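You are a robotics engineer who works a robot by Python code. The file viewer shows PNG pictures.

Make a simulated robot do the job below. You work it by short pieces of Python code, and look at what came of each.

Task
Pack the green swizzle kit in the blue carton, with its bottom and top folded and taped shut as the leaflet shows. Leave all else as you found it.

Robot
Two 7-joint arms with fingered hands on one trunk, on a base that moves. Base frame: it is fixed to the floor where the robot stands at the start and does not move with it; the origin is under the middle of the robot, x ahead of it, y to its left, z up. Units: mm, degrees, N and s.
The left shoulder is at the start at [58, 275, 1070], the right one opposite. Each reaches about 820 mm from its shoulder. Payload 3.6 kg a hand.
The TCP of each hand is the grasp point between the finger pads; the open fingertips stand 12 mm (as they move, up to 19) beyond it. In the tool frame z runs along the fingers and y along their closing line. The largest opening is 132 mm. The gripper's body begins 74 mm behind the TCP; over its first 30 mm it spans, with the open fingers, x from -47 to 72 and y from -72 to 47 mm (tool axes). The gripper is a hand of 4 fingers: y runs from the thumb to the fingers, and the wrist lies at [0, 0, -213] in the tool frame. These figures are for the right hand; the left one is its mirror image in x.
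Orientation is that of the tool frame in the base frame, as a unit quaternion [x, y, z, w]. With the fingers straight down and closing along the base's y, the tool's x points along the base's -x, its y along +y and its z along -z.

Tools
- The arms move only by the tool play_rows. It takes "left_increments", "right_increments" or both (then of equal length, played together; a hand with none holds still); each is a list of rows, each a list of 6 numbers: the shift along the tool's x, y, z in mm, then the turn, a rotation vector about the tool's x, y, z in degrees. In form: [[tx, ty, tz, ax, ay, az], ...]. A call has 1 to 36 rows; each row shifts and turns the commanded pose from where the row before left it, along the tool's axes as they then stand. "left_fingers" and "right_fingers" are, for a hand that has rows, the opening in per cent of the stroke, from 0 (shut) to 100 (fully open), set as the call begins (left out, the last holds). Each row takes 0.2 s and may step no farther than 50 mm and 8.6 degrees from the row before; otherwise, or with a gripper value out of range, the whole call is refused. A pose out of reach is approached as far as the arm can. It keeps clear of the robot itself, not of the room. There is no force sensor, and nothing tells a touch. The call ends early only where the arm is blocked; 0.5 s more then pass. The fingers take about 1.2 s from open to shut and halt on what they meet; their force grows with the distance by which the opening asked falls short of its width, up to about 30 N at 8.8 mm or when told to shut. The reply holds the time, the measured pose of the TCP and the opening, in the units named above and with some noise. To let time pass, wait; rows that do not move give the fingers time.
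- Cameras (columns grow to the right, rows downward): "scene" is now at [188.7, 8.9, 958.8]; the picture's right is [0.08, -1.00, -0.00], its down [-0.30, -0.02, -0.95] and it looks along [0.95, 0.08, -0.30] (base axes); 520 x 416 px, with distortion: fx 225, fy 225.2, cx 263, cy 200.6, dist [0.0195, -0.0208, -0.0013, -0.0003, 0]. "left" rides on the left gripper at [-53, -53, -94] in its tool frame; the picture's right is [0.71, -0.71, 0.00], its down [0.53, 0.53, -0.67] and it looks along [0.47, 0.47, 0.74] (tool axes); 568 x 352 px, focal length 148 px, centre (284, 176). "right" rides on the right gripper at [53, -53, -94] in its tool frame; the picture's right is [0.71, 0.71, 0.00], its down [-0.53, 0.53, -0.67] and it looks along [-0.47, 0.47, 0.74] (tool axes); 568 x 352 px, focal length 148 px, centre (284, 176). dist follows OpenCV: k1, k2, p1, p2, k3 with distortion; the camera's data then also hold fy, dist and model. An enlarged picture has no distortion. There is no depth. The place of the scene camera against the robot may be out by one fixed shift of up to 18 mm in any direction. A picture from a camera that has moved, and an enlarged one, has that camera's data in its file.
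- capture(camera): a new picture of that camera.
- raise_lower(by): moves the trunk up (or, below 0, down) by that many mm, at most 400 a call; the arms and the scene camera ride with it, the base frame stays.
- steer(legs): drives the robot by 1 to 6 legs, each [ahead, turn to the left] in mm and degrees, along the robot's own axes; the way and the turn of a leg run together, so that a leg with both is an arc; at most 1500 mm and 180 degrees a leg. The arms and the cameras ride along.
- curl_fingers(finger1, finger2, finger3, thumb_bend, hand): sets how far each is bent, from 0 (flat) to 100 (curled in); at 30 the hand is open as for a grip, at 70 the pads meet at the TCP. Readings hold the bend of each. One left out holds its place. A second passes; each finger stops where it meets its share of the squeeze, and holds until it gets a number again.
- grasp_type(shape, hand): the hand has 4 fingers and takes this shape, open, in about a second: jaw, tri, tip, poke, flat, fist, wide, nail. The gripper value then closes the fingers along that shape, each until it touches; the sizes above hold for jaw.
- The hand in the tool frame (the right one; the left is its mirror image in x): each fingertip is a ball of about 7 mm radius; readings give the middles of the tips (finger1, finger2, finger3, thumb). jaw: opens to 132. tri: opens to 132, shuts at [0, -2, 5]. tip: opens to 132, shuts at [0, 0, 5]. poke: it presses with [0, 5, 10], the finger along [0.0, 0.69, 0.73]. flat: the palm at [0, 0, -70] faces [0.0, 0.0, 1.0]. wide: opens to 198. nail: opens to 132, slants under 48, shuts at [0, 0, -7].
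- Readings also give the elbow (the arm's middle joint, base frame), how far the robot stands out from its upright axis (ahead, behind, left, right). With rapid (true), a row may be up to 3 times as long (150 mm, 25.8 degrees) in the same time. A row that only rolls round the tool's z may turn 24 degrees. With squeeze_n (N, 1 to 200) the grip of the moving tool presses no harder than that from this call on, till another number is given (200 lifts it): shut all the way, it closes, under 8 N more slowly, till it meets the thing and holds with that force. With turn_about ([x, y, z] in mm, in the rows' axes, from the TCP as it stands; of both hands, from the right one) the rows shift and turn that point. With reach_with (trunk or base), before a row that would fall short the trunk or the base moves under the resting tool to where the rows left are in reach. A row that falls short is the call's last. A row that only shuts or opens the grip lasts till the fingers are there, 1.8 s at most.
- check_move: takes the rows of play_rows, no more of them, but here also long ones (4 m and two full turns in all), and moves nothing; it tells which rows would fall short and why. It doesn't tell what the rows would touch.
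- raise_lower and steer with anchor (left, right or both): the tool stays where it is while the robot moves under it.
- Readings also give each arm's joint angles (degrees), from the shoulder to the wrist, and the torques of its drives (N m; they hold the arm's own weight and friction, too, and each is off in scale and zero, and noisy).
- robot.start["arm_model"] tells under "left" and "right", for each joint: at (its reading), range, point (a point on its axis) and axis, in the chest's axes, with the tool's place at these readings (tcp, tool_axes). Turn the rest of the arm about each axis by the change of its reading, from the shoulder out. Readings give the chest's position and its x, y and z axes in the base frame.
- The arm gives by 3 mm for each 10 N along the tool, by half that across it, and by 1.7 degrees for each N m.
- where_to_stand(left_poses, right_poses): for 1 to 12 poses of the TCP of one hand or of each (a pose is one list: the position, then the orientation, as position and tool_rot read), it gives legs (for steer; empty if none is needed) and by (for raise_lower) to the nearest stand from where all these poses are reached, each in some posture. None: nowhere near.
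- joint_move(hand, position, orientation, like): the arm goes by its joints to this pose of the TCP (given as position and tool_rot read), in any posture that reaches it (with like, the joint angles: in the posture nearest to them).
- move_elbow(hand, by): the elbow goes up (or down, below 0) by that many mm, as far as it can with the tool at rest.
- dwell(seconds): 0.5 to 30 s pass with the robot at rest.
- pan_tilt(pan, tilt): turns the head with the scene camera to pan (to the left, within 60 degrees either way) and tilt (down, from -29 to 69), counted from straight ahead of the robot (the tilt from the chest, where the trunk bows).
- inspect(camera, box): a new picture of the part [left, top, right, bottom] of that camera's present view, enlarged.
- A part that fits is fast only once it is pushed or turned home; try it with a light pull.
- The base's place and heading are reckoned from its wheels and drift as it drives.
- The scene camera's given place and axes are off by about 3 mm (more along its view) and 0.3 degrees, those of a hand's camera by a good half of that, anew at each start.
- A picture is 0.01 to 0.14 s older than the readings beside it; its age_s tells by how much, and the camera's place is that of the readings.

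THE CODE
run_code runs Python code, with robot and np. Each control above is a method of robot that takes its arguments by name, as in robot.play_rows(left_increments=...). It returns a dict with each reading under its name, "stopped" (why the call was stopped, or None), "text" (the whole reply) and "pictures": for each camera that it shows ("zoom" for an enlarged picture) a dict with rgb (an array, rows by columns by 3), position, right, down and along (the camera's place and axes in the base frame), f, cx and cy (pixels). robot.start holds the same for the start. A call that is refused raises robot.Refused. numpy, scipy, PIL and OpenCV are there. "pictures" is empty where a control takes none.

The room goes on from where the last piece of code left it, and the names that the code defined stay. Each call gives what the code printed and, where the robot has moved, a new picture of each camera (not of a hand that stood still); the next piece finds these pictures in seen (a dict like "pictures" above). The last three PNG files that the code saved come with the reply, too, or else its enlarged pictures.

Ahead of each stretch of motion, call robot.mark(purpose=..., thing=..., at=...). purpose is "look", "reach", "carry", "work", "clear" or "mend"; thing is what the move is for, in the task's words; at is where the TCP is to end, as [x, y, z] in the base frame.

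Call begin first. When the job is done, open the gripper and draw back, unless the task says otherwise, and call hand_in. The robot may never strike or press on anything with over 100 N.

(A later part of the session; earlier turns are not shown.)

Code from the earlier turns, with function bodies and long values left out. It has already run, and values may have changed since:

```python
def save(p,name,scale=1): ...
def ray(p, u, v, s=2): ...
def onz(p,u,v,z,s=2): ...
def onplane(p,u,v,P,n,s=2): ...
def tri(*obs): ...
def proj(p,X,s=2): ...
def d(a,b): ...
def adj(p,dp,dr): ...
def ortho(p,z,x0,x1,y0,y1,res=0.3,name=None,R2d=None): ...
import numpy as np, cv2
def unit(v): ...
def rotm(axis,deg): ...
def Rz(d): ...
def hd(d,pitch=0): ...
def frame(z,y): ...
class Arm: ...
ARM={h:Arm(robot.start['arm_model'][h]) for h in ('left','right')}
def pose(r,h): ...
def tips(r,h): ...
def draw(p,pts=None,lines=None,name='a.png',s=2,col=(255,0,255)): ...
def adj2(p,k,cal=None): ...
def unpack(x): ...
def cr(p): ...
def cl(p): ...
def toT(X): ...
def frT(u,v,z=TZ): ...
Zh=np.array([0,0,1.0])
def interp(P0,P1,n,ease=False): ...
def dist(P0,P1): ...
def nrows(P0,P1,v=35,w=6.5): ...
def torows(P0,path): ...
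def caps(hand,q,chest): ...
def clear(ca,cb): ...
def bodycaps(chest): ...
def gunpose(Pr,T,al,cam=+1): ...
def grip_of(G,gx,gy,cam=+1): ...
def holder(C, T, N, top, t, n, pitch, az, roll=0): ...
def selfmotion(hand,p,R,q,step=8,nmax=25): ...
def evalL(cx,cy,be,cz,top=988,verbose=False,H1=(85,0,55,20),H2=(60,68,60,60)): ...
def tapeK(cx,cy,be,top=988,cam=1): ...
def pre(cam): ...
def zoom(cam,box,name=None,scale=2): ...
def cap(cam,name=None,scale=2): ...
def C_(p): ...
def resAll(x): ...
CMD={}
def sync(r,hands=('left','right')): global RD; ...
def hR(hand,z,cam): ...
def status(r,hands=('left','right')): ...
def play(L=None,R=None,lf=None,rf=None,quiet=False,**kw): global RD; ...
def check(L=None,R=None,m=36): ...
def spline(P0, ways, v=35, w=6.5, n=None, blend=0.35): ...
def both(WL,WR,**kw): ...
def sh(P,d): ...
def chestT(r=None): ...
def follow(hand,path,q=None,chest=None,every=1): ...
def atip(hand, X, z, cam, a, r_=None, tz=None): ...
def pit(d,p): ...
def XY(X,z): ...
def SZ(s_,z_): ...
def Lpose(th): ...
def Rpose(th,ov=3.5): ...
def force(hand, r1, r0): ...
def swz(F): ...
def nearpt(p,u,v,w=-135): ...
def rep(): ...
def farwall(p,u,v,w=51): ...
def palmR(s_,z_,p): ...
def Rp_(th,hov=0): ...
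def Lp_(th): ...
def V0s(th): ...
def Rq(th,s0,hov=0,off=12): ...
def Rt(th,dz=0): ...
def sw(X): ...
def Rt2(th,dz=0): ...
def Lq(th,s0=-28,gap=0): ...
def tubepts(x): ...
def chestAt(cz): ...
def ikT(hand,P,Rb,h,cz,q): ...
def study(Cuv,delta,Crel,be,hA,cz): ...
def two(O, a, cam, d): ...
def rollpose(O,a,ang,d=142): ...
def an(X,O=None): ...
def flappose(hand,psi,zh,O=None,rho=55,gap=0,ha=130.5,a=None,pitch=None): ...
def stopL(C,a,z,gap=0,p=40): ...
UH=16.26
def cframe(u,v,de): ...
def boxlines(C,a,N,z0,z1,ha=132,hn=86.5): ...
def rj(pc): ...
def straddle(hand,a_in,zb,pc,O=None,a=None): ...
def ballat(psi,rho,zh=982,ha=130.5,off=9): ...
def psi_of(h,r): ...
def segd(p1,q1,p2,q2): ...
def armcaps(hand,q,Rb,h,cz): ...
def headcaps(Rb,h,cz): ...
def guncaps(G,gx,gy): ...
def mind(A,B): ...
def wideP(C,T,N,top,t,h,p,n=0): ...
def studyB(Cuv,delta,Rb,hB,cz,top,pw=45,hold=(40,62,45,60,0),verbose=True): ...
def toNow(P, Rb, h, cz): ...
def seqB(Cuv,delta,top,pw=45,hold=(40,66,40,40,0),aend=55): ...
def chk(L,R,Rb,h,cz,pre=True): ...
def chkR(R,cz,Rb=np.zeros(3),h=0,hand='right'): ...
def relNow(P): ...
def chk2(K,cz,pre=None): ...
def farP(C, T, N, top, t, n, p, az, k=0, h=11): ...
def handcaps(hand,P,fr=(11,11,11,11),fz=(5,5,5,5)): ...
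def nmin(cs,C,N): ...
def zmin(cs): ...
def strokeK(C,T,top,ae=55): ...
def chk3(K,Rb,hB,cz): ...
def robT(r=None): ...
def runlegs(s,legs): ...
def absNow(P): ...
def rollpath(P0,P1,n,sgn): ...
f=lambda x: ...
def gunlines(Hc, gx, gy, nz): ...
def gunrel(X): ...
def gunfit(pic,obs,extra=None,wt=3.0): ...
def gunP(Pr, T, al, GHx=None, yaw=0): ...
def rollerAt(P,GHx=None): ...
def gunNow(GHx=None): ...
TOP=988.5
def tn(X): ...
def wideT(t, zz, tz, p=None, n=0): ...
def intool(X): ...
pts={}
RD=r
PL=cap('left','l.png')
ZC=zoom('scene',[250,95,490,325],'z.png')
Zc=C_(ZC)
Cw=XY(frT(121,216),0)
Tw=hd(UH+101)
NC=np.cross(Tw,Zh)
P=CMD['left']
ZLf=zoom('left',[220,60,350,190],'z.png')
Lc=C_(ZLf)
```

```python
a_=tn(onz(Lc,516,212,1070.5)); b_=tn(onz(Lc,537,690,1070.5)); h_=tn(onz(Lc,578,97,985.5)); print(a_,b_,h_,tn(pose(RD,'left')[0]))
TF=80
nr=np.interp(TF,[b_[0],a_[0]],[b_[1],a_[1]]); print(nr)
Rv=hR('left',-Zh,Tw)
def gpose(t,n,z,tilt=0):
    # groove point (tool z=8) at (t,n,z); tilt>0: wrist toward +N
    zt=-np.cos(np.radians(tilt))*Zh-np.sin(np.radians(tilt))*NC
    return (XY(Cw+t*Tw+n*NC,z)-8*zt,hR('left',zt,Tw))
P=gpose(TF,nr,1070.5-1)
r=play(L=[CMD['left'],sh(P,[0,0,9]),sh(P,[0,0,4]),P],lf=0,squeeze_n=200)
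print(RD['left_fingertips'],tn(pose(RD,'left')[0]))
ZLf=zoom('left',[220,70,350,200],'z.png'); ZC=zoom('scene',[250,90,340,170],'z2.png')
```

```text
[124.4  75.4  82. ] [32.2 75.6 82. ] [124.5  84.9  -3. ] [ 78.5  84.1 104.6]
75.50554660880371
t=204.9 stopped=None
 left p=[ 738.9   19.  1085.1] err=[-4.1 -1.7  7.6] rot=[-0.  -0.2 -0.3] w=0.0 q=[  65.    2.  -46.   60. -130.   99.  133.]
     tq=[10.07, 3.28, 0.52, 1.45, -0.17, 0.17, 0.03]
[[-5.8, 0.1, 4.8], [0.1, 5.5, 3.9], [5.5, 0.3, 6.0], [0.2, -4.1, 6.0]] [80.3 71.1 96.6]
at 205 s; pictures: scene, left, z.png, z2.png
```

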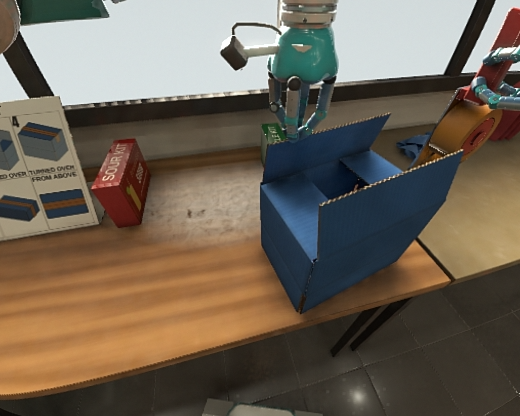

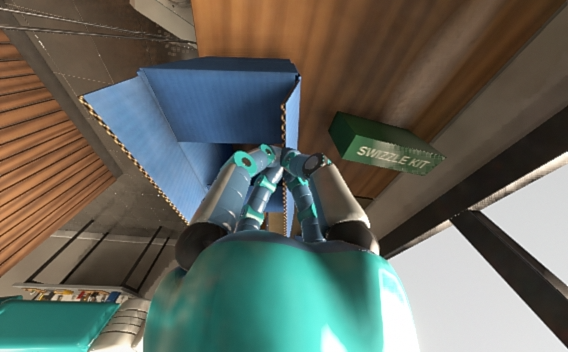

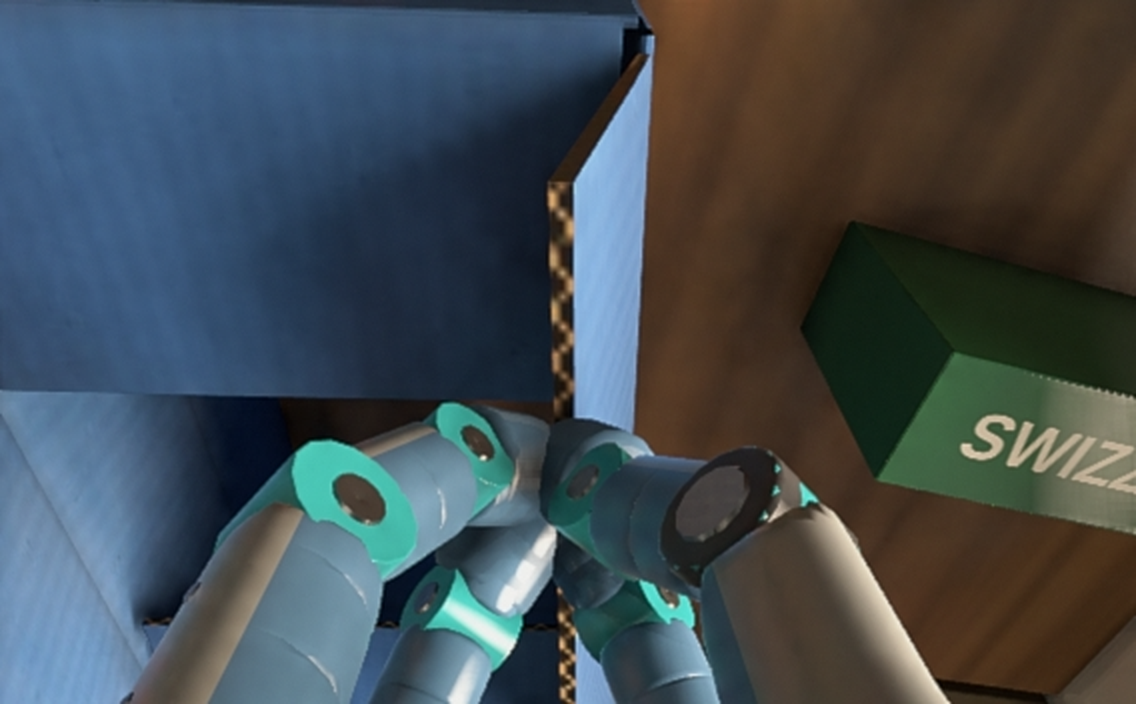

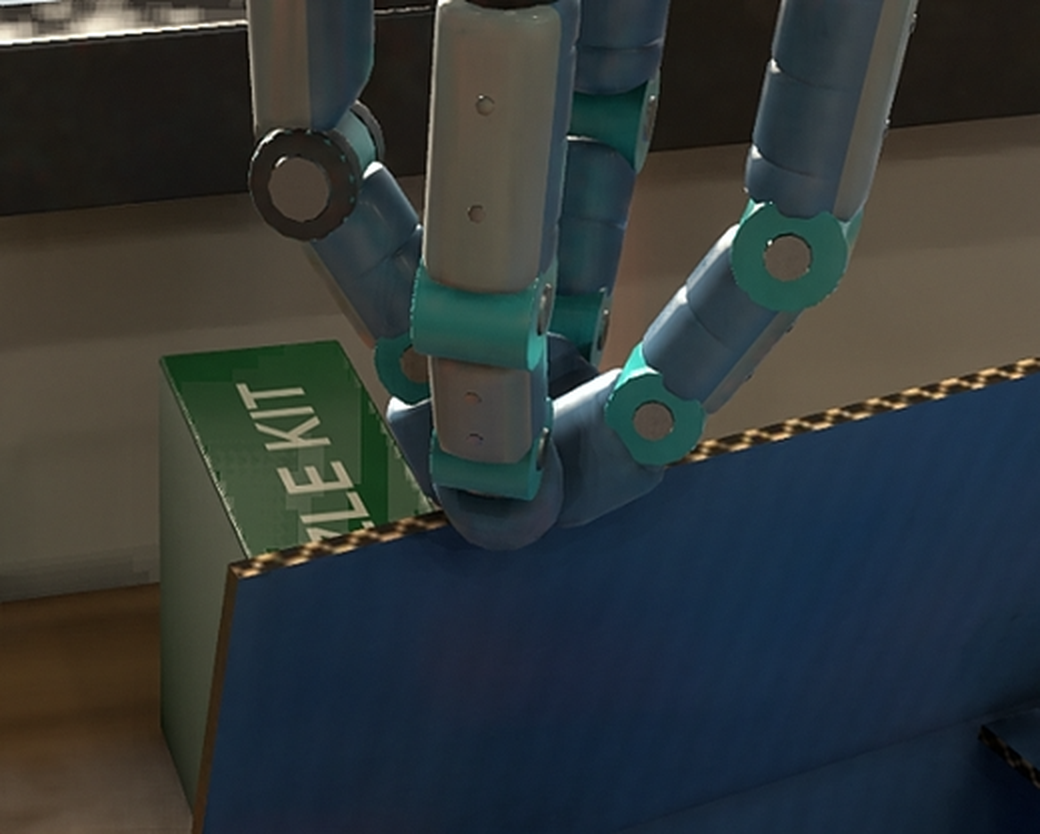

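```python
def rimpose(side,th,t,hn=85,zh=985.5,over=2.5,phi=28,tilt=0,C=None,hand='left',cam=None):
    # side=+1 far flap, -1 near flap; the shut fingertips (a ball of 11 mm, 4 beyond the TCP) stick to the rim's outer edge
    C=Cw if C is None else C
    a=np.radians(th); ph=min(phi+tilt,90-th); rho=85-11*np.radians(max(0,phi+tilt-(90-th)))
    n=hn-rho*np.sin(a)+1.5*np.cos(a)+11*np.sin(np.radians(ph)); z=zh+rho*np.cos(a)+1.5*np.sin(a)+11*np.cos(np.radians(ph))-over
    zt=-np.cos(np.radians(tilt))*Zh-np.sin(np.radians(tilt))*NC*side
    return (XY(C+t*Tw+side*n*NC,z)-4*zt,hR(hand,zt,Tw if cam is None else cam))
P0=rimpose(1,6.4,TF,over=-4); print(tn(P0[0]))
W=[sh(CMD['left'],[0,0,10]),sh(P0,NC*1.0)]+[sh(rimpose(1,th,TF,over=3),NC*1.5) for th in [7,12,18,25,32,39,45]]
r=play(L=W)
print(tn(pose(RD,'left')[0]),tn(W[-1][0]))
ZC=zoom('scene',[250,95,490,325],'z.png');PL=cap('left','l.png')
```

```text
[80.  82.2 99.3]
t=207.2 stopped=None
 left p=[ 702.2    2.7 1061.4] err=[-2.6  1.6  4. ] rot=[ 0.1 -0.1 -0.2] w=0.0 q=[  61.    0.  -50.   65. -132.   99.  139.]
     tq=[11.29, 1.6, 1.21, 2.62, 0.18, 0.18, 0.08]
[82.6 31.  72.9] [80.  32.6 68.9]
at 207 s; pictures: scene, left, z.png, l.png
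```

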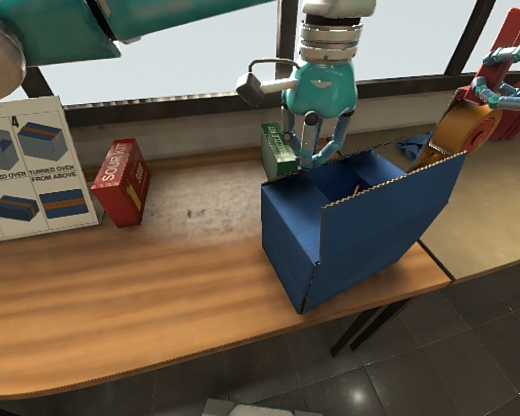

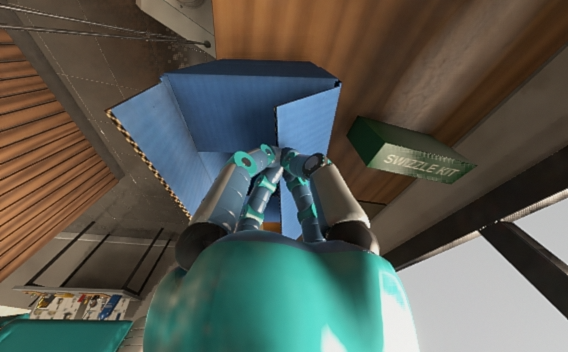

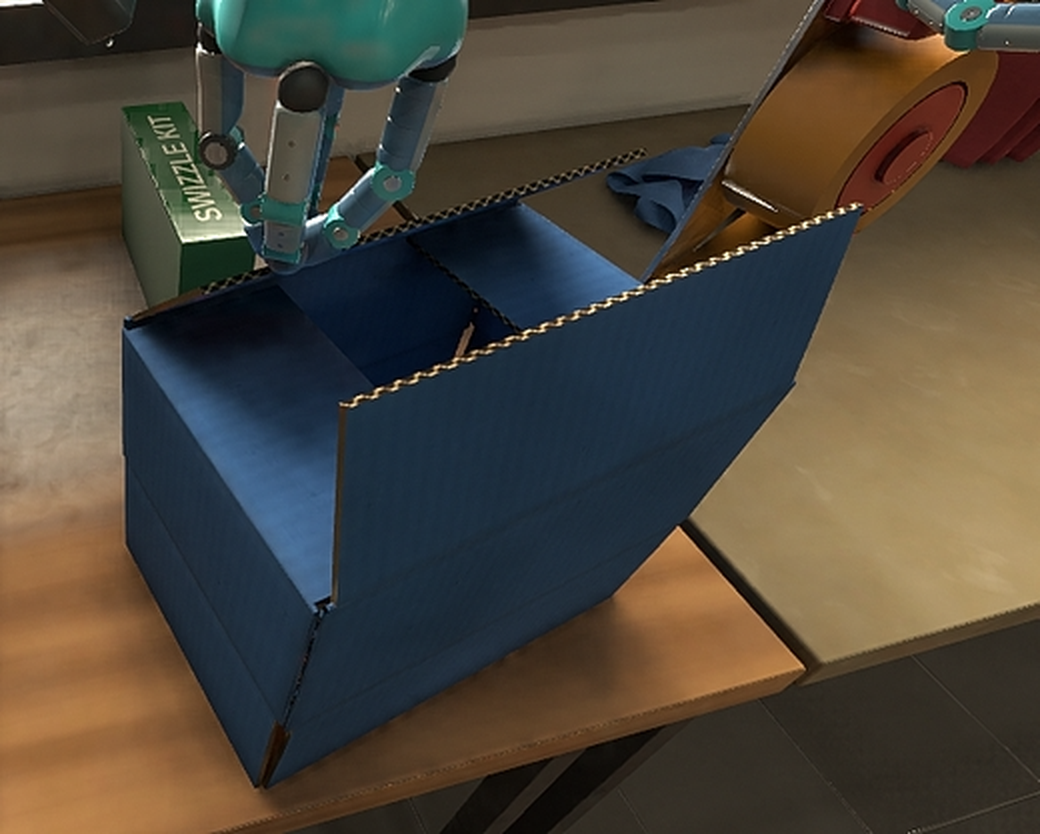

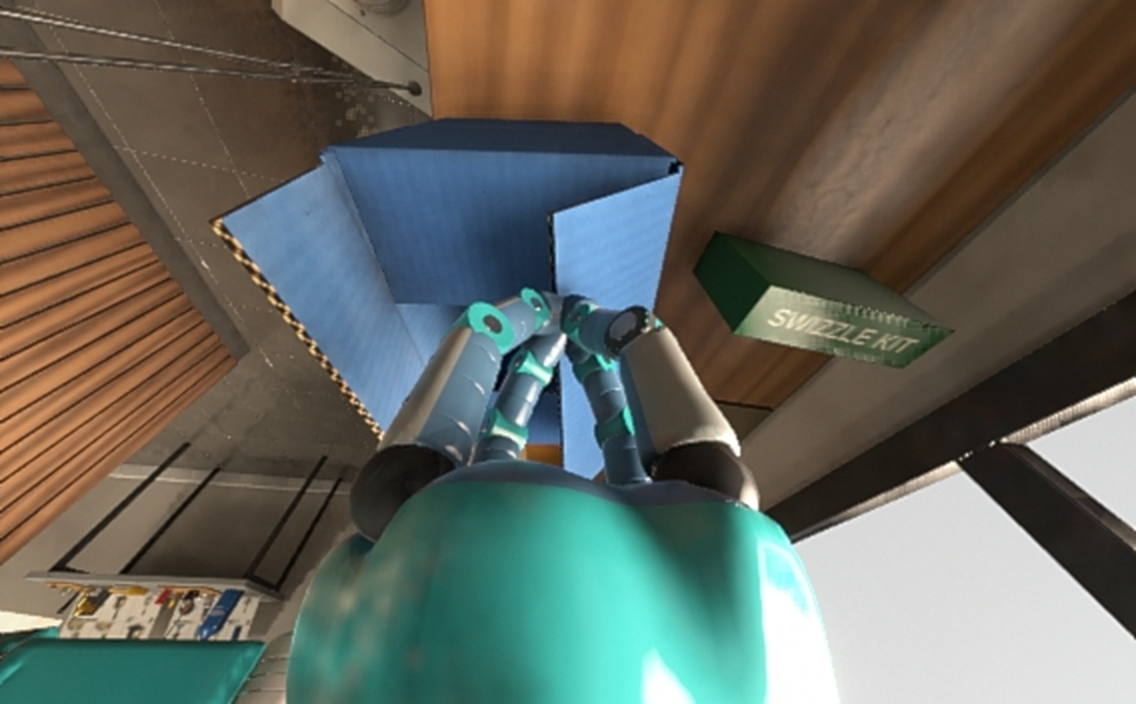

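```python
W=[sh(rimpose(1,th,TF,over=ov,tilt=tl),NC*1.5) for th,ov,tl in [(54,3,3),(63,2.5,6),(72,2.5,9),(81,2.5,11),(90,3.5,12)]]
r=play(L=W)
print(tn(pose(RD,'left')[0]),tn(W[-1][0]),np.array([tn(x) for x in tips(RD,'left')]).round(1))
ZC=zoom('scene',[250,95,490,325],'z.png');PL=cap('left','l.png')
```

```text
t=208.8 stopped=None
 left p=[ 683.2   -7.2 1003.3] err=[-1.5  2.1  4.9] rot=[ 0.  -0.2 -0.4] w=0.0 q=[  58.   -3.  -48.   52. -126.   92.  130.]
     tq=[9.79, 0.87, 0.29, 2.8, -0.08, 0.19, 0.06]
[82.5  9.6 14.8] [80.  10.   9.9] [[86.5  5.3 10.1]
 [78.6  5.  11.8]
 [78.4 11.9  8.2]
 [85.3 11.4  8.3]]
at 209 s; pictures: scene, left, z.png, l.png
```

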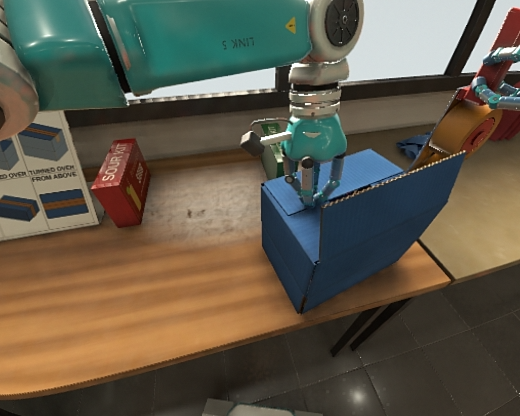

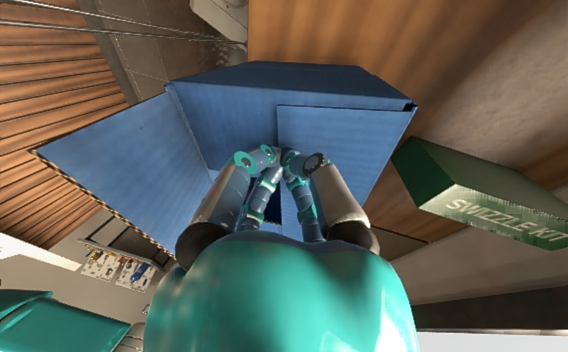

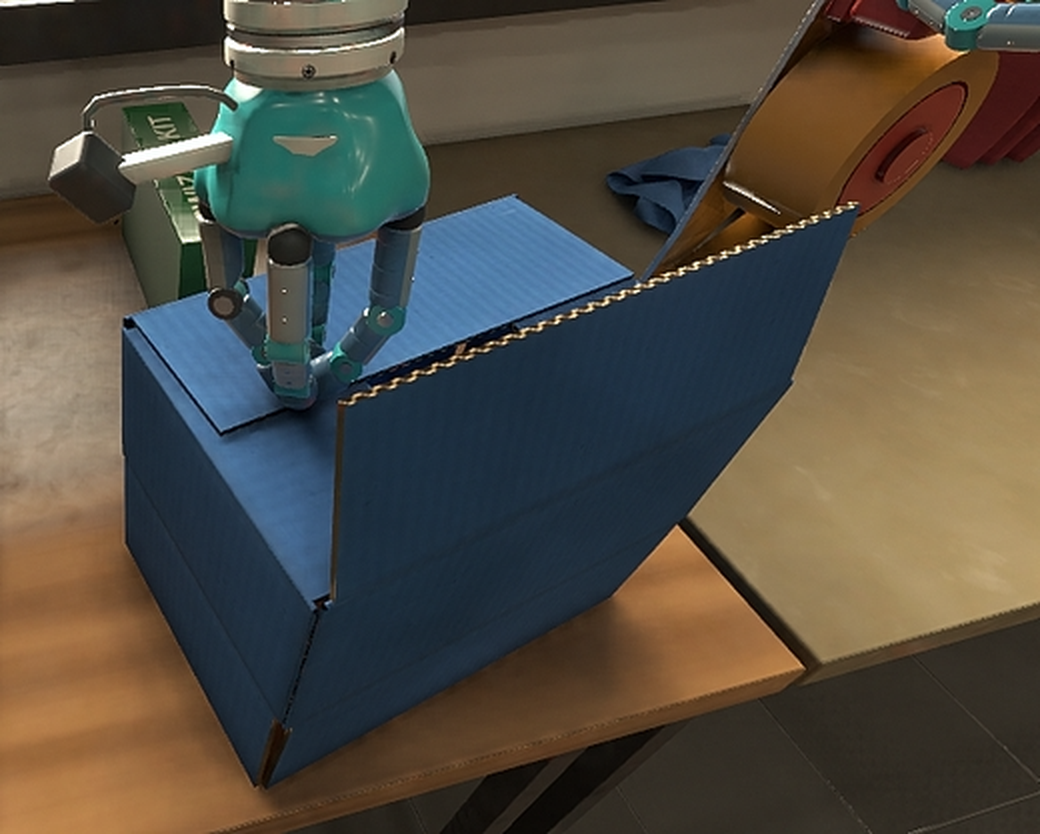

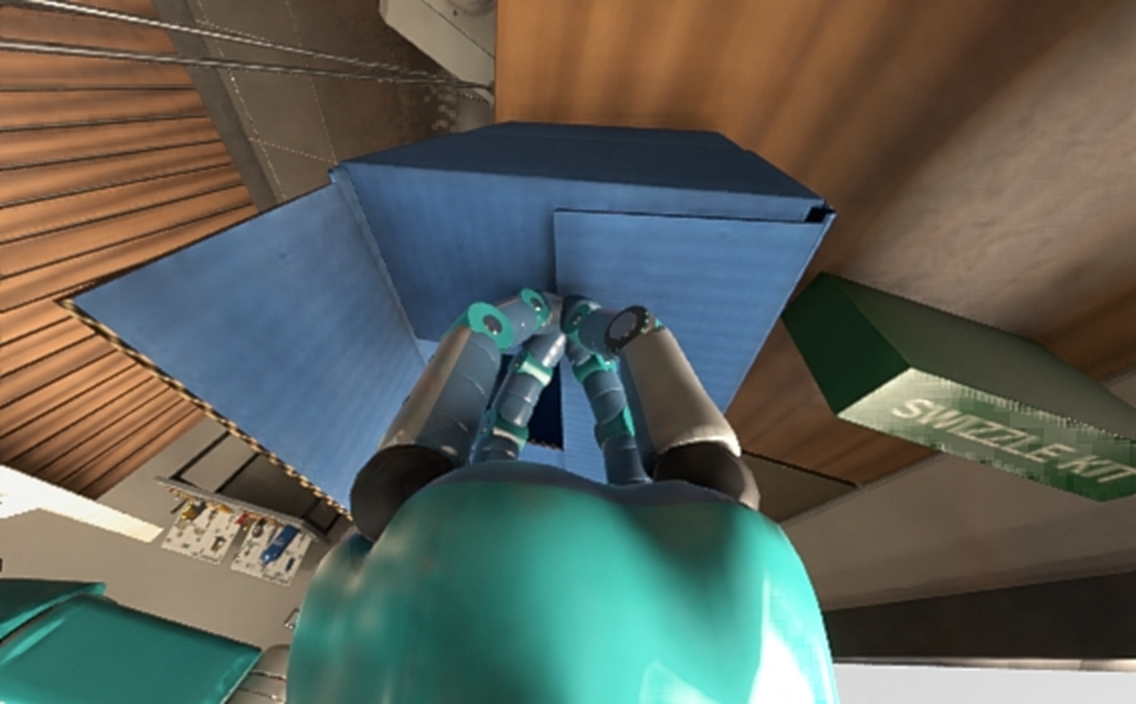

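```python
Lc=C_(PL);Zc=C_(ZC)
for nm,pic,uv,z in [('rim LN',Lc,(64,303),1068),('rim mid',Lc,(345,512),1068),('hinge LN',Lc,(334,180),985.5),('seam L',Lc,(555,211),988.5),('seam mid',Lc,(563,450),988.5),('hinge LF',Lc,(829,223),988.5),('rim LN',Zc,(344,403),1068),('rim RN',Zc,(855,205),1068),('hinge LN',Zc,(333,600),985.5),('seam L',Zc,(221,431),988.5),('seam R',Zc,(634,276),988.5),('hinge LF',Zc,(134,317),988.5),('hinge RF',Zc,(515,195),988.5)]:
    print(nm,tn(onz(pic,*uv,z)).round(1))
W=[sh(rimpose(1,th,TF,over=ov,tilt=tl),NC*1.5) for th,ov,tl in [(78,1.5,11),(64,1,7),(50,0,3),(36,-1,0),(24,-3,0)]]
W+=spline(W[-1],[(XY(Cw+TF*Tw+45*NC,1102),Rv),(XY(Cw+TF*Tw-62*NC,1102),Rv),(XY(Cw+TF*Tw-68*NC,1094),Rv)],v=25)
r=play(L=W)
ZC=zoom('scene',[250,95,490,325],'z.png');PL=cap('left','l.png')
```

```text
rim LN [126.7 -83.7  79.5]
rim mid [ 17.9 -83.5  79.5]
hinge LN [130.8 -93.   -3. ]
seam L [124.8  -2.4   0. ]
seam mid [-37.9  -3.    0. ]
hinge LF [125.9  84.3   0. ]
rim LN [129.3 -64.   79.5]
rim RN [-122.5  -62.6   79.5]
hinge LN [129.5 -83.3  -3. ]
seam L [125.6   2.1   0. ]
seam R [-124.1    2.7    0. ]
hinge LF [125.5  85.9   0. ]
hinge RF [-127.5   89.4    0. ]
t=211.7 stopped=None
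 left p=[ 613.7  -43.5 1095.4] err=[-1.7  1.5  1.4] rot=[-0.1  0.   0.1] w=0.0 q=[  61.   -5.  -54.   78. -130.  107.  155.]
     tq=[13.38, 0.92, 3.77, 2.81, 0.02, 0.08, -0.03]
at 212 s; pictures: scene, left, z.png, l.png
```

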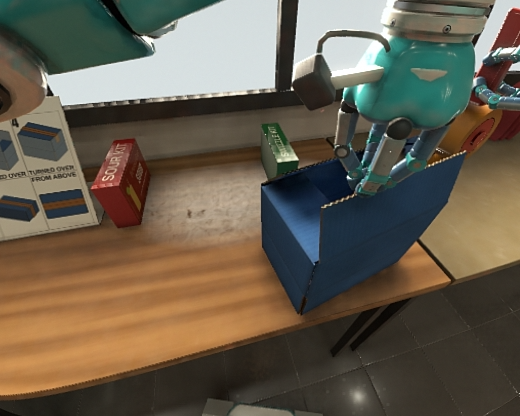

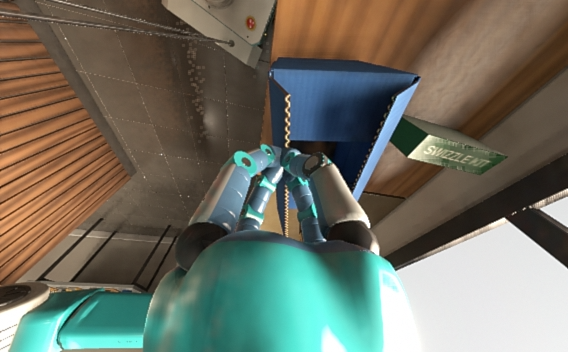

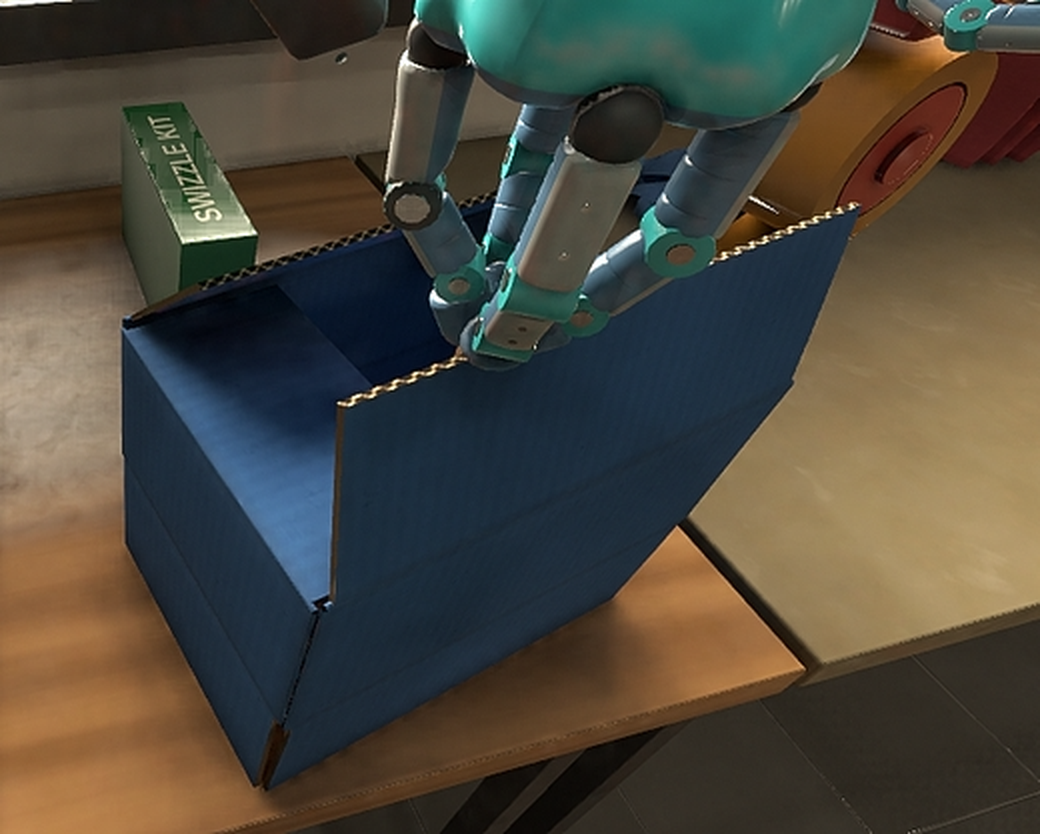

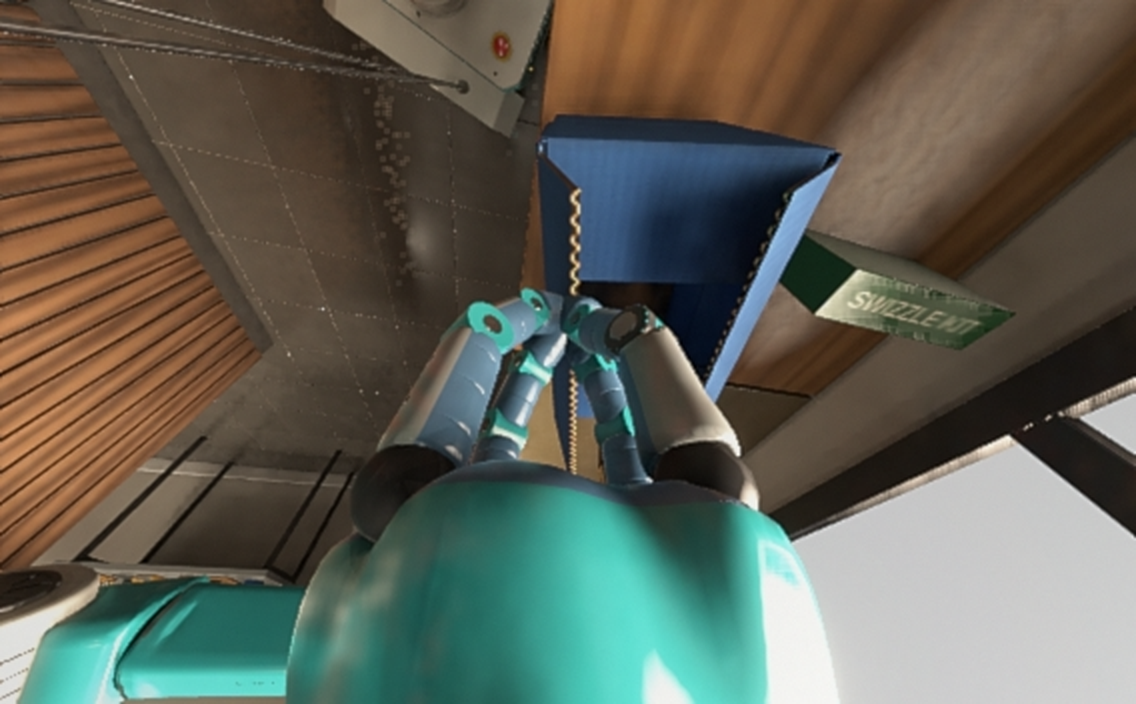

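```python
Lc=C_(PL)
a_=tn(onz(Lc,576,192,1068.5)); b_=tn(onz(Lc,573,470,1068.5)); h_=tn(onz(Lc,545,160,985.5)); print(a_,b_,h_,tn(pose(RD,'left')[0]))
print('far rim',tn(onz(Lc,790,194,1049)),tn(tri((Lc,790,194),(C_(ZC),202,286))[0]),tn(tri((Lc,576,192),(C_(ZC),343,404))[0]))
th0=np.degrees(np.arcsin((a_[1]-h_[1])/85)); hn=-h_[1]; print(th0,hn)
W=[rimpose(-1,th0,TF,hn,over=-3)]+[rimpose(-1,th,TF,hn,over=ov,tilt=tl) for th,ov,tl in [(th0,2.5,0),(th0+6,3,0),(27,3,2),(35,3,5),(44,3,9),(53,3,13),(62,2.5,17),(71,2.5,20),(80,2.5,22),(90,3.5,22)]]
print([tn(P[0]).round(0) for P in W[:2]])
check(L=W)
```

```text
[128.3 -69.8  80. ] [-87.5 -69.3  80. ] [125.  -86.1  -3. ] [ 82.1 -68.8 106.9]
far rim [122.5  22.9  60.5] [123.3  26.   58.9] [131.5 -68.6  85.2]
11.061166209681984 86.13949449931921
[array([ 80., -76.,  97.]), array([ 80., -76.,  92.])]
every row is in reach (11 rows)
at 212 s; pictures: scene
```

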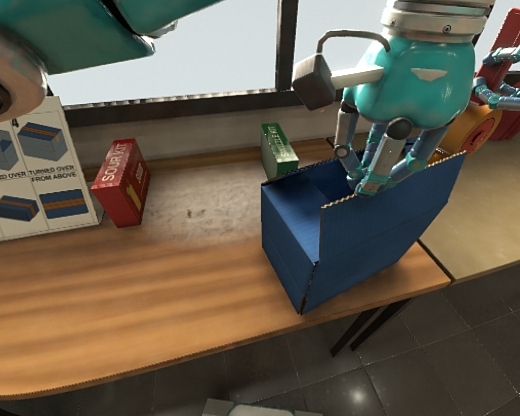

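```python
W=[rimpose(-1,th0,TF,hn,over=-3)]+[rimpose(-1,th,TF,hn,over=ov,tilt=tl) for th,ov,tl in [(th0,2.5,0),(th0+5,3,0),(22,3,2),(29,3,4),(37,3,8),(45,3,12)]]
W=[sh(P,NC*1.0) for P in W]
robot.mark(purpose='work',thing='near long bottom flap of the blue carton',at=[float(x) for x in XY(Cw+Tw*80-NC*10,1002)])
r=play(L=W)
print(tn(pose(RD,'left')[0]),tn(W[-1][0]))
ZC=zoom('scene',[250,95,490,325],'z.png');PL=cap('left','l.png')
```

```text
t=213.6 stopped=None
 left p=[ 641.3  -27.6 1056.3] err=[-4.3  1.8  0.3] rot=[-0.1  0.1 -0.1] w=0.0 q=[  61.   -4.  -62.   75. -138.  103.  155.]
     tq=[12.31, 0.9, 3.58, 3.25, -0.13, 0.27, 0.01]
[ 83.6 -37.   67.8] [ 80.  -34.   67.5]
at 214 s; pictures: scene, left, z.png, l.png
```

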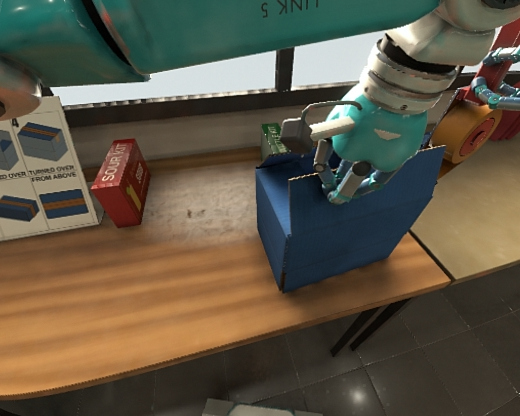

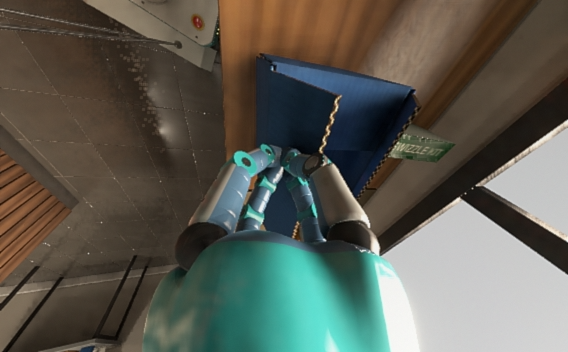

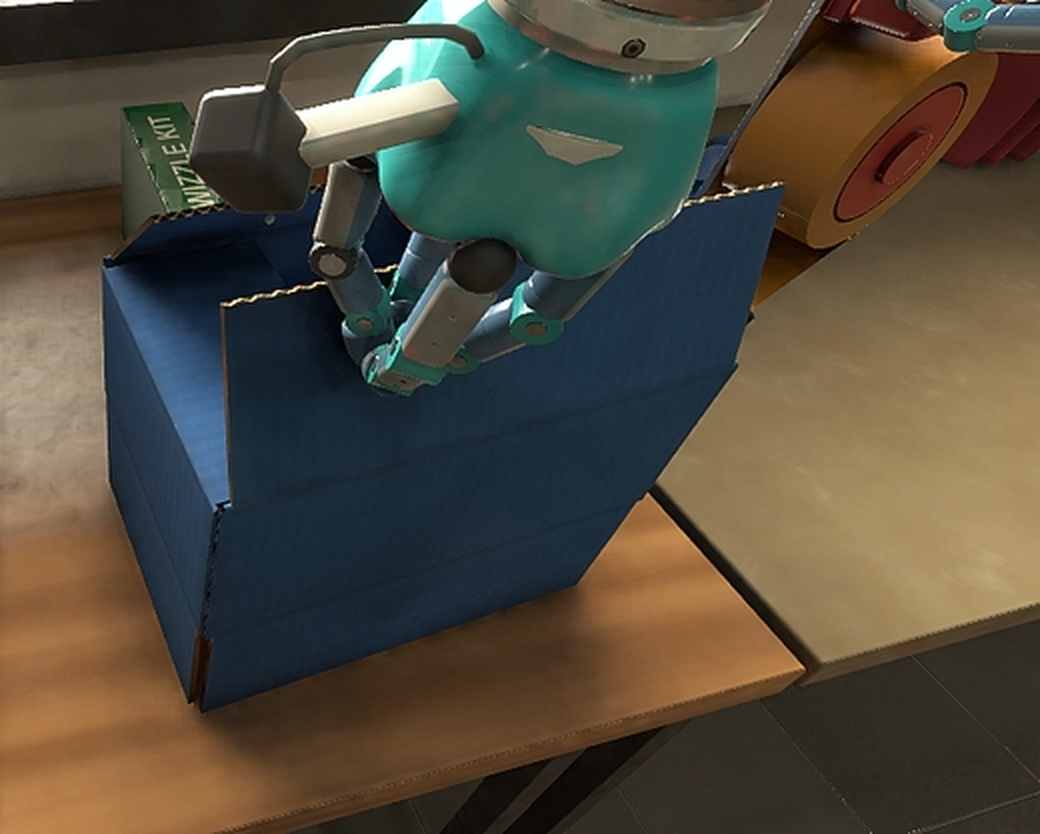

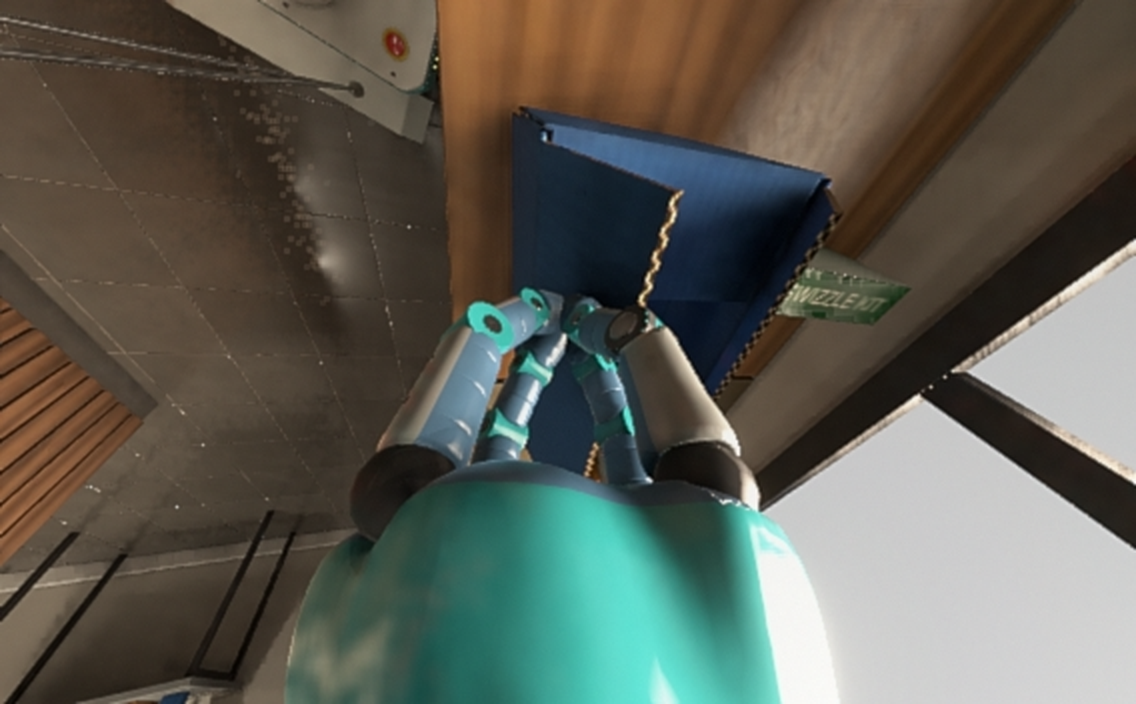

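```python
Zc=C_(ZC)
for nm,uv,z in [('LN top',(216,509),983.5),('LF top',(104,268),983.5),('RN crease',(737,363),985),('hinge LN',(229,502),985),('LF bot',(110,483),799),('LN bot',(204,712),799),('RN bot',(577,585),799),('rim LN',(224,305),1069.5),('rim RN',(781,186),1069.5)]:
    X=onz(Zc,*uv,z); pts[nm]=X; print(nm,toT(X).round(1))
Tn=unit(XY(pts['LN bot']-pts['RN bot']+pts['rim LN']-pts['rim RN'],0)); Nn=np.cross(Tn,Zh)
Cn=XY((pts['LF top']+pts['RN crease'])/2,0); print(toT(Cn),np.degrees(np.arctan2(Tn[1],Tn[0]))-UH)
Cw,Tw,NC,aC=Cn,Tn,Nn,-Tn
print('hand',tn(pose(RD,'left')[0]),'rim',tn(pts['rim LN']),'roller',tn(rollerAt(pose(RD,'right'))))
Rv=hR('left',-Zh,Tw)
p0=tn(CMD['left'][0]); nr=tn(pts['rim LN'])[1]-3
W=spline(CMD['left'],[sh(CMD['left'],-NC*6+Zh*34),(XY(Cw+TF*Tw+(nr-2)*NC,1096),Rv)],v=16,w=5)
robot.mark(purpose='mend',thing='near long bottom flap of the blue carton',at=[float(x) for x in W[-1][0]])
r=play(L=W)
ZLf=zoom('left',[220,50,350,200],'z.png');ZC=zoom('scene',[230,95,470,325],'z2.png')
```

```text
LN top [ 65.2 353.2 983.5]
LF top [231.7 358.4 983.5]
RN crease [ 81.7  89.5 985. ]
hinge LN [ 66.1 347.6 985. ]
LF bot [232.6 357.6 799. ]
LN bot [ 62.9 346.  799. ]
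RN bot [ 79.2  94.7 799. ]
rim LN [  86.1  350.  1069.5]
rim RN [ 101.2  103.  1069.5]
[156.7 224.    0. ] 93.61444842997116
hand [ 72.4 -83.5  67.8] rim [130.3 -62.5  81. ] roller [-197.1   -5.7  -52. ]
t=215.1 stopped=None
 left p=[ 652.   -14.4 1097.2] err=[-1.8  0.7  1.2] rot=[-0.2  0.3 -0.3] w=0.0 q=[  63.    1.  -53.   77. -126.  105.  143.]
     tq=[14.14, 1.27, 3.36, 2.91, -0.07, 0.21, 0.07]
at 215 s; pictures: scene, left, z.png, z2.png
```

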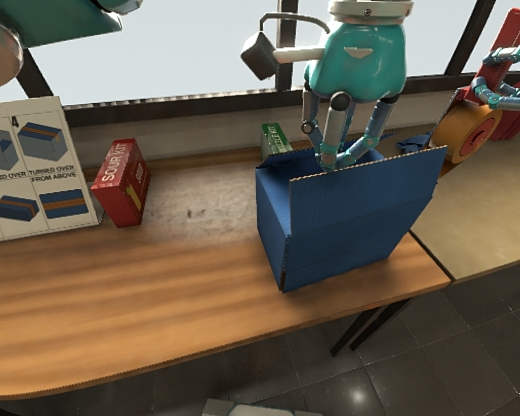

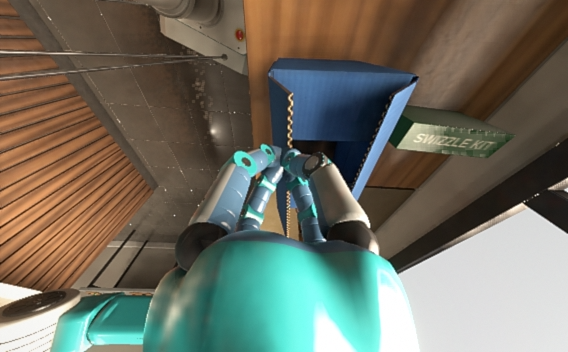

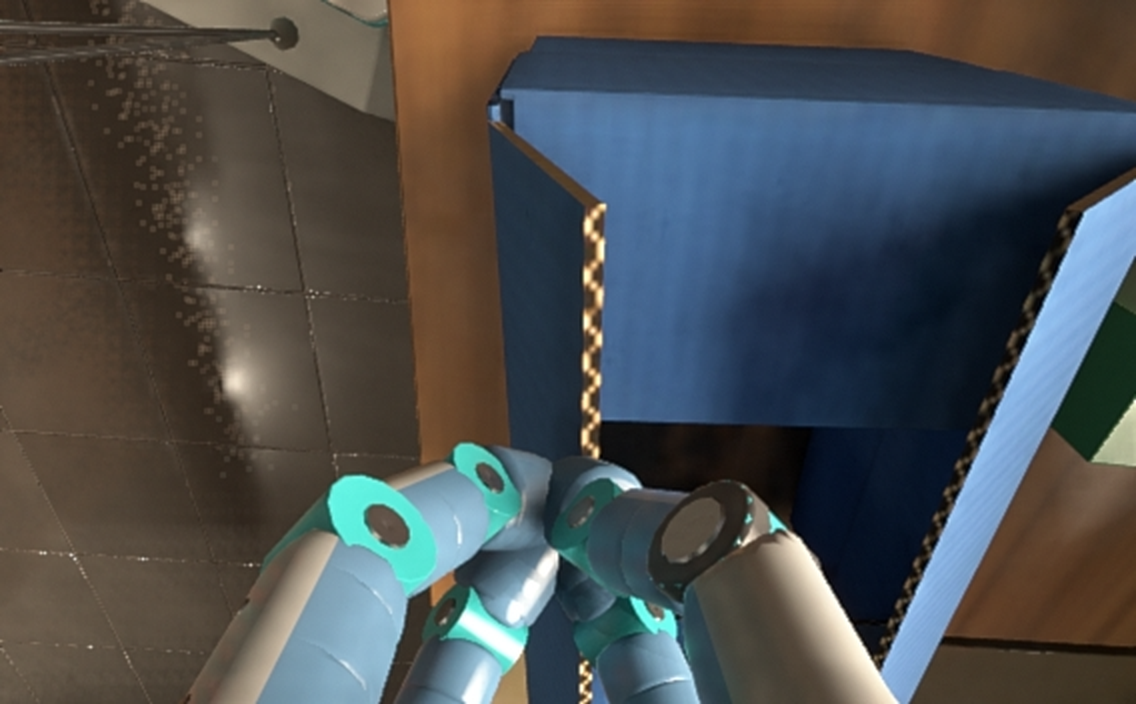

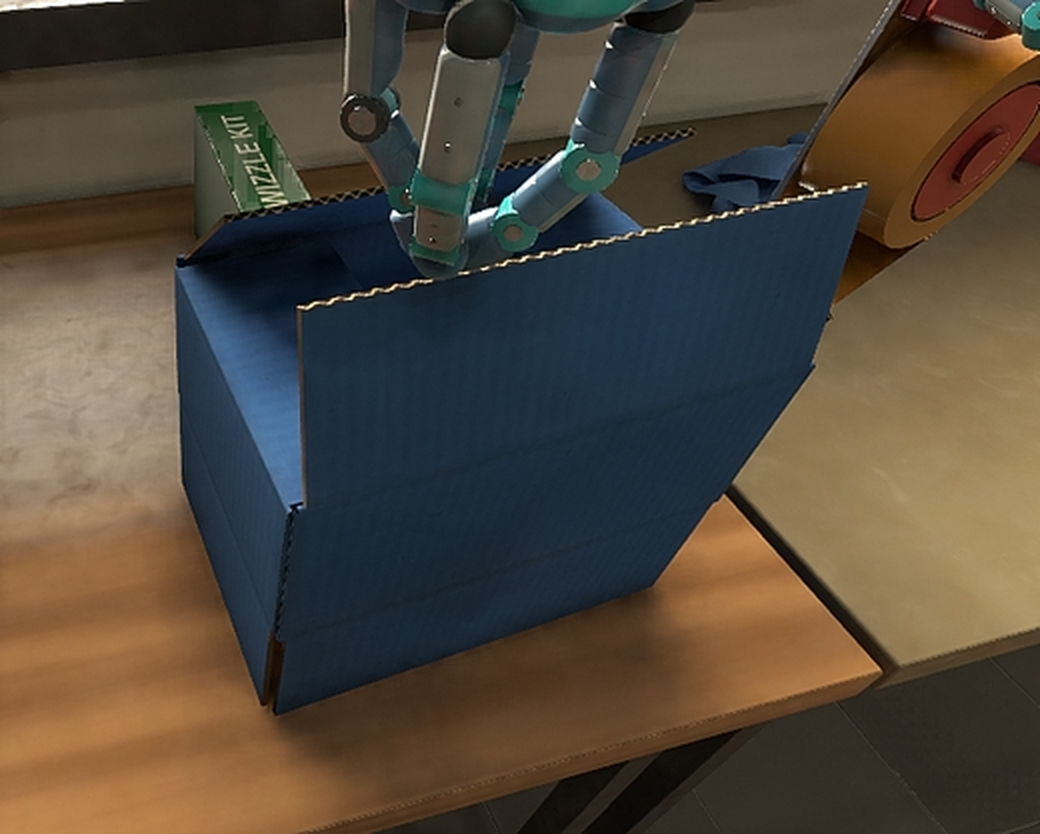

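```python
Lc=C_(ZLf)
a_=tn(onz(Lc,595,208,1069)); b_=tn(onz(Lc,586,690,1069)); h_=tn(onz(Lc,495,123,985.5)); print(a_,b_,h_,tn(pose(RD,'left')[0]),tn(CMD['left'][0]))
def strokeG(C,T,top,ae=55):
    K=[(-144,-50,0),(-140,8,0),(-50,12,15),(60,12,30),(136,10,ae),(144,-62,ae),(146,-62,22)]
    return [gunP(C+t*T+(top+z)*Zh,T,al) for t,z,al in K]
def ikN(hand,P,q=None):
    c,Rc=chestT(RD); q=RD[hand+'_joint angles'] if q is None else q
    return ARM[hand].ik(Rc.T@(P[0]-c),Rc.T@P[1],np.array(q,float))
for C,T in [(Cw,Tw),(XY(frT(135,212),0),hd(UH+101))]:
    N=np.cross(T,Zh)
    check(R=strokeG(C,T,TOP))
    for p,az in [(50,45),(55,35)]:
        Q=farP(C,T,N,TOP,100,70,p,az); b=ikN('left',Q,[60,20,-60,50,-80,70,20]); print(p,az,np.round(b[0]),round(b[1],1),round(nmin(handcaps('left',Q,(6,)*4),C,N)))
```

```text
[128.8 -67.8  80.5] [ 11.8 -67.4  80.5] [128.3 -90.1  -3. ] [ 81.2 -69.  108.7] [ 80.  -67.5 107.5]
right hand would fall short: row 4, 5, 6, 7 (row 4: the arm would meet the other arm; short by 109.0 mm and 10.0 degrees; another posture of the arm reaches the last pose; with reach_with the robot looks for a place from which the rows are in reach) (7 rows)
50 45 [ 66.   9. -63.  25. -70.  72. -15.] 0.0 48
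55 35 [ 62.  18. -66.  47. -78.  62.   1.] 0.0 41
right hand would fall short: row 4, 5, 6, 7 (row 4: the arm would meet the other arm; short by 66.0 mm and 6.0 degrees; another posture of the arm reaches the last pose; with reach_with the robot looks for a place from which the rows are in reach) (7 rows)
50 45 [ 59.  20. -65.  55. -77.  60.   9.] 0.0 48
55 35 [ 59.  23. -70.  66. -86.  53.  22.] 0.0 41
at 215 s; pictures: scene
```

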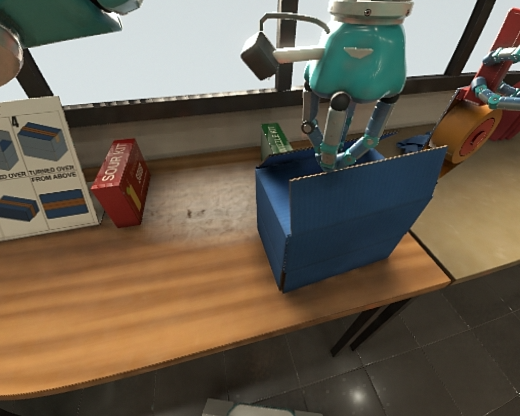

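```python
for C,T in [(Cw,Tw),(XY(frT(135,212),0),hd(UH+101))]:
    N=np.cross(T,Zh); K=strokeG(C,T,TOP)
    Q=farP(C,T,N,TOP,100,70,50,45); Wd=wideP(C,T,N,TOP,112,12,45)
    check(L=[Wd]*3+[Q]*4,R=K)
    q=RD['right_joint angles']
    for P in K:
        b=ikN('right',P,q); q=b[0]; print(np.round(q),round(b[1]))
```

```text
right hand would fall short: row 6 (row 6: the arm would meet the robot's body; short by 10.0 mm and 0.0 degrees; another posture of the arm reaches the last pose; with reach_with the robot looks for a place from which the rows are in reach) (7 rows)
[ 25.  56. -45. 100. -54. -14. -23.] 0
[ 34.  65. -52. 108. -39. -21. -28.] 0
[ 46.  54. -69. 123. -28. -51. -58.] 0
[ 45.  24. -74. 119. -33. -73. -87.] 0
[  42.   -5.  -83.   92.  -45.  -79. -108.] 0
[ 33.  -8. -85.  78. -56. -71. -99.] 0
[ 30.  11. -72. 105. -47. -62. -82.] 0
every row is in reach (7 rows)
[ 19.  48. -29.  94. -56.   8. -28.] 0
[ 28.  62. -41. 102. -52.  -3. -18.] 0
[ 46.  62. -71. 124. -34. -40. -49.] 0
[ 45.  34. -78. 129. -33. -68. -84.] 0
[  35.    5.  -87.  108.  -48.  -76. -113.] 0
[  26.    3.  -87.   95.  -60.  -66. -105.] 0
[ 25.  20. -72. 117. -46. -55. -85.] 0
at 215 s; pictures: scene
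```

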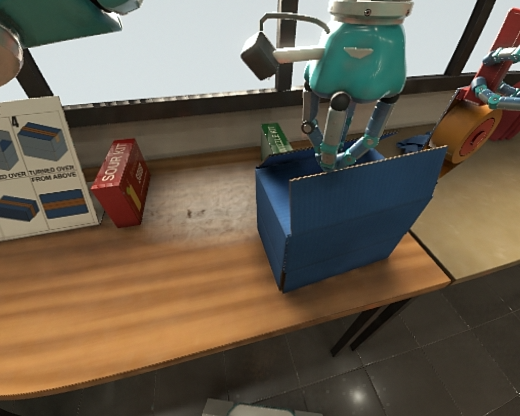

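```python
nr=-68
Pp=(XY(Cw+TF*Tw+(nr-3)*NC,1061),Rv)
Cn2=Cw-NC*3
Ctar=XY(frT(135,208),0); Ttar=hd(UH+101)
dth=np.degrees(np.arctan2(np.cross(Tw,Ttar)[2],Tw@Ttar))
Pd=(XY(Ctar+Rz(dth)@(XY(Pp[0],0)-Cn2),1061),Rz(dth)@Pp[1]); print(dth,toT(Pd[0]),toT(Pp[0]))
robot.mark(purpose='mend',thing='blue carton',at=[float(x) for x in Pd[0]])
r=play(L=[CMD['left']]+interp(CMD['left'],Pp,3,True),lf=26)
r=play(L=[Pp],lf=0,squeeze_n=12)
if RD['left_width']<10:
    r=play(L=interp(Pp,Pd,6,True))
    r=play(L=[Pd]+interp(Pd,sh(Pd,[0,0,32]),2),lf=18)
ZLf=zoom('left',[220,50,350,200],'z.png');ZC=zoom('scene',[240,95,480,325],'z2.png')
```

```text
7.385551570028843 [  53.   273.6 1061. ] [  80.8  299.3 1061. ]
t=216.9 stopped=None
 left p=[ 646.8  -15.4 1063.4] err=[-3.7  0.8  2.4] rot=[ 0.   0.2 -0.2] w=34.5 q=[  60.    0.  -56.   75. -128.  101.  143.]
     tq=[12.87, 0.1, 3.35, 3.56, -0.12, 0.03, 0.02]
t=219.8 stopped=None
 left p=[ 646.8  -15.3 1063.7] err=[-3.7  0.9  2.7] rot=[-0.1  0.5 -0.2] w=3.4 q=[  60.    0.  -56.   75. -128.  101.  142.]
     tq=[13.28, 2.18, 2.82, 2.23, -0.48, 0.25, 0.05]
t=221.5 stopped=None
 left p=[ 628.2  -47.8 1062.9] err=[-2.9  1.   1.9] rot=[-0.  -0.1 -0.3] w=3.4 q=[  61.   -5.  -56.   71. -131.  101.  151.]
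     tq=[11.39, 0.12, 2.55, 2.49, -0.22, -0.29, 0.16]
t=223.4 stopped=None
 left p=[ 627.9  -48.2 1093.2] err=[-3.2  0.6  0.2] rot=[ 0.1 -0.2 -0.1] w=24.0 q=[  63.   -5.  -54.   73. -129.  104.  153.]
     tq=[13.0, 0.39, 3.27, 2.77, -0.03, 0.1, -0.02]
at 223 s; pictures: scene, left, z.png, z2.png
```

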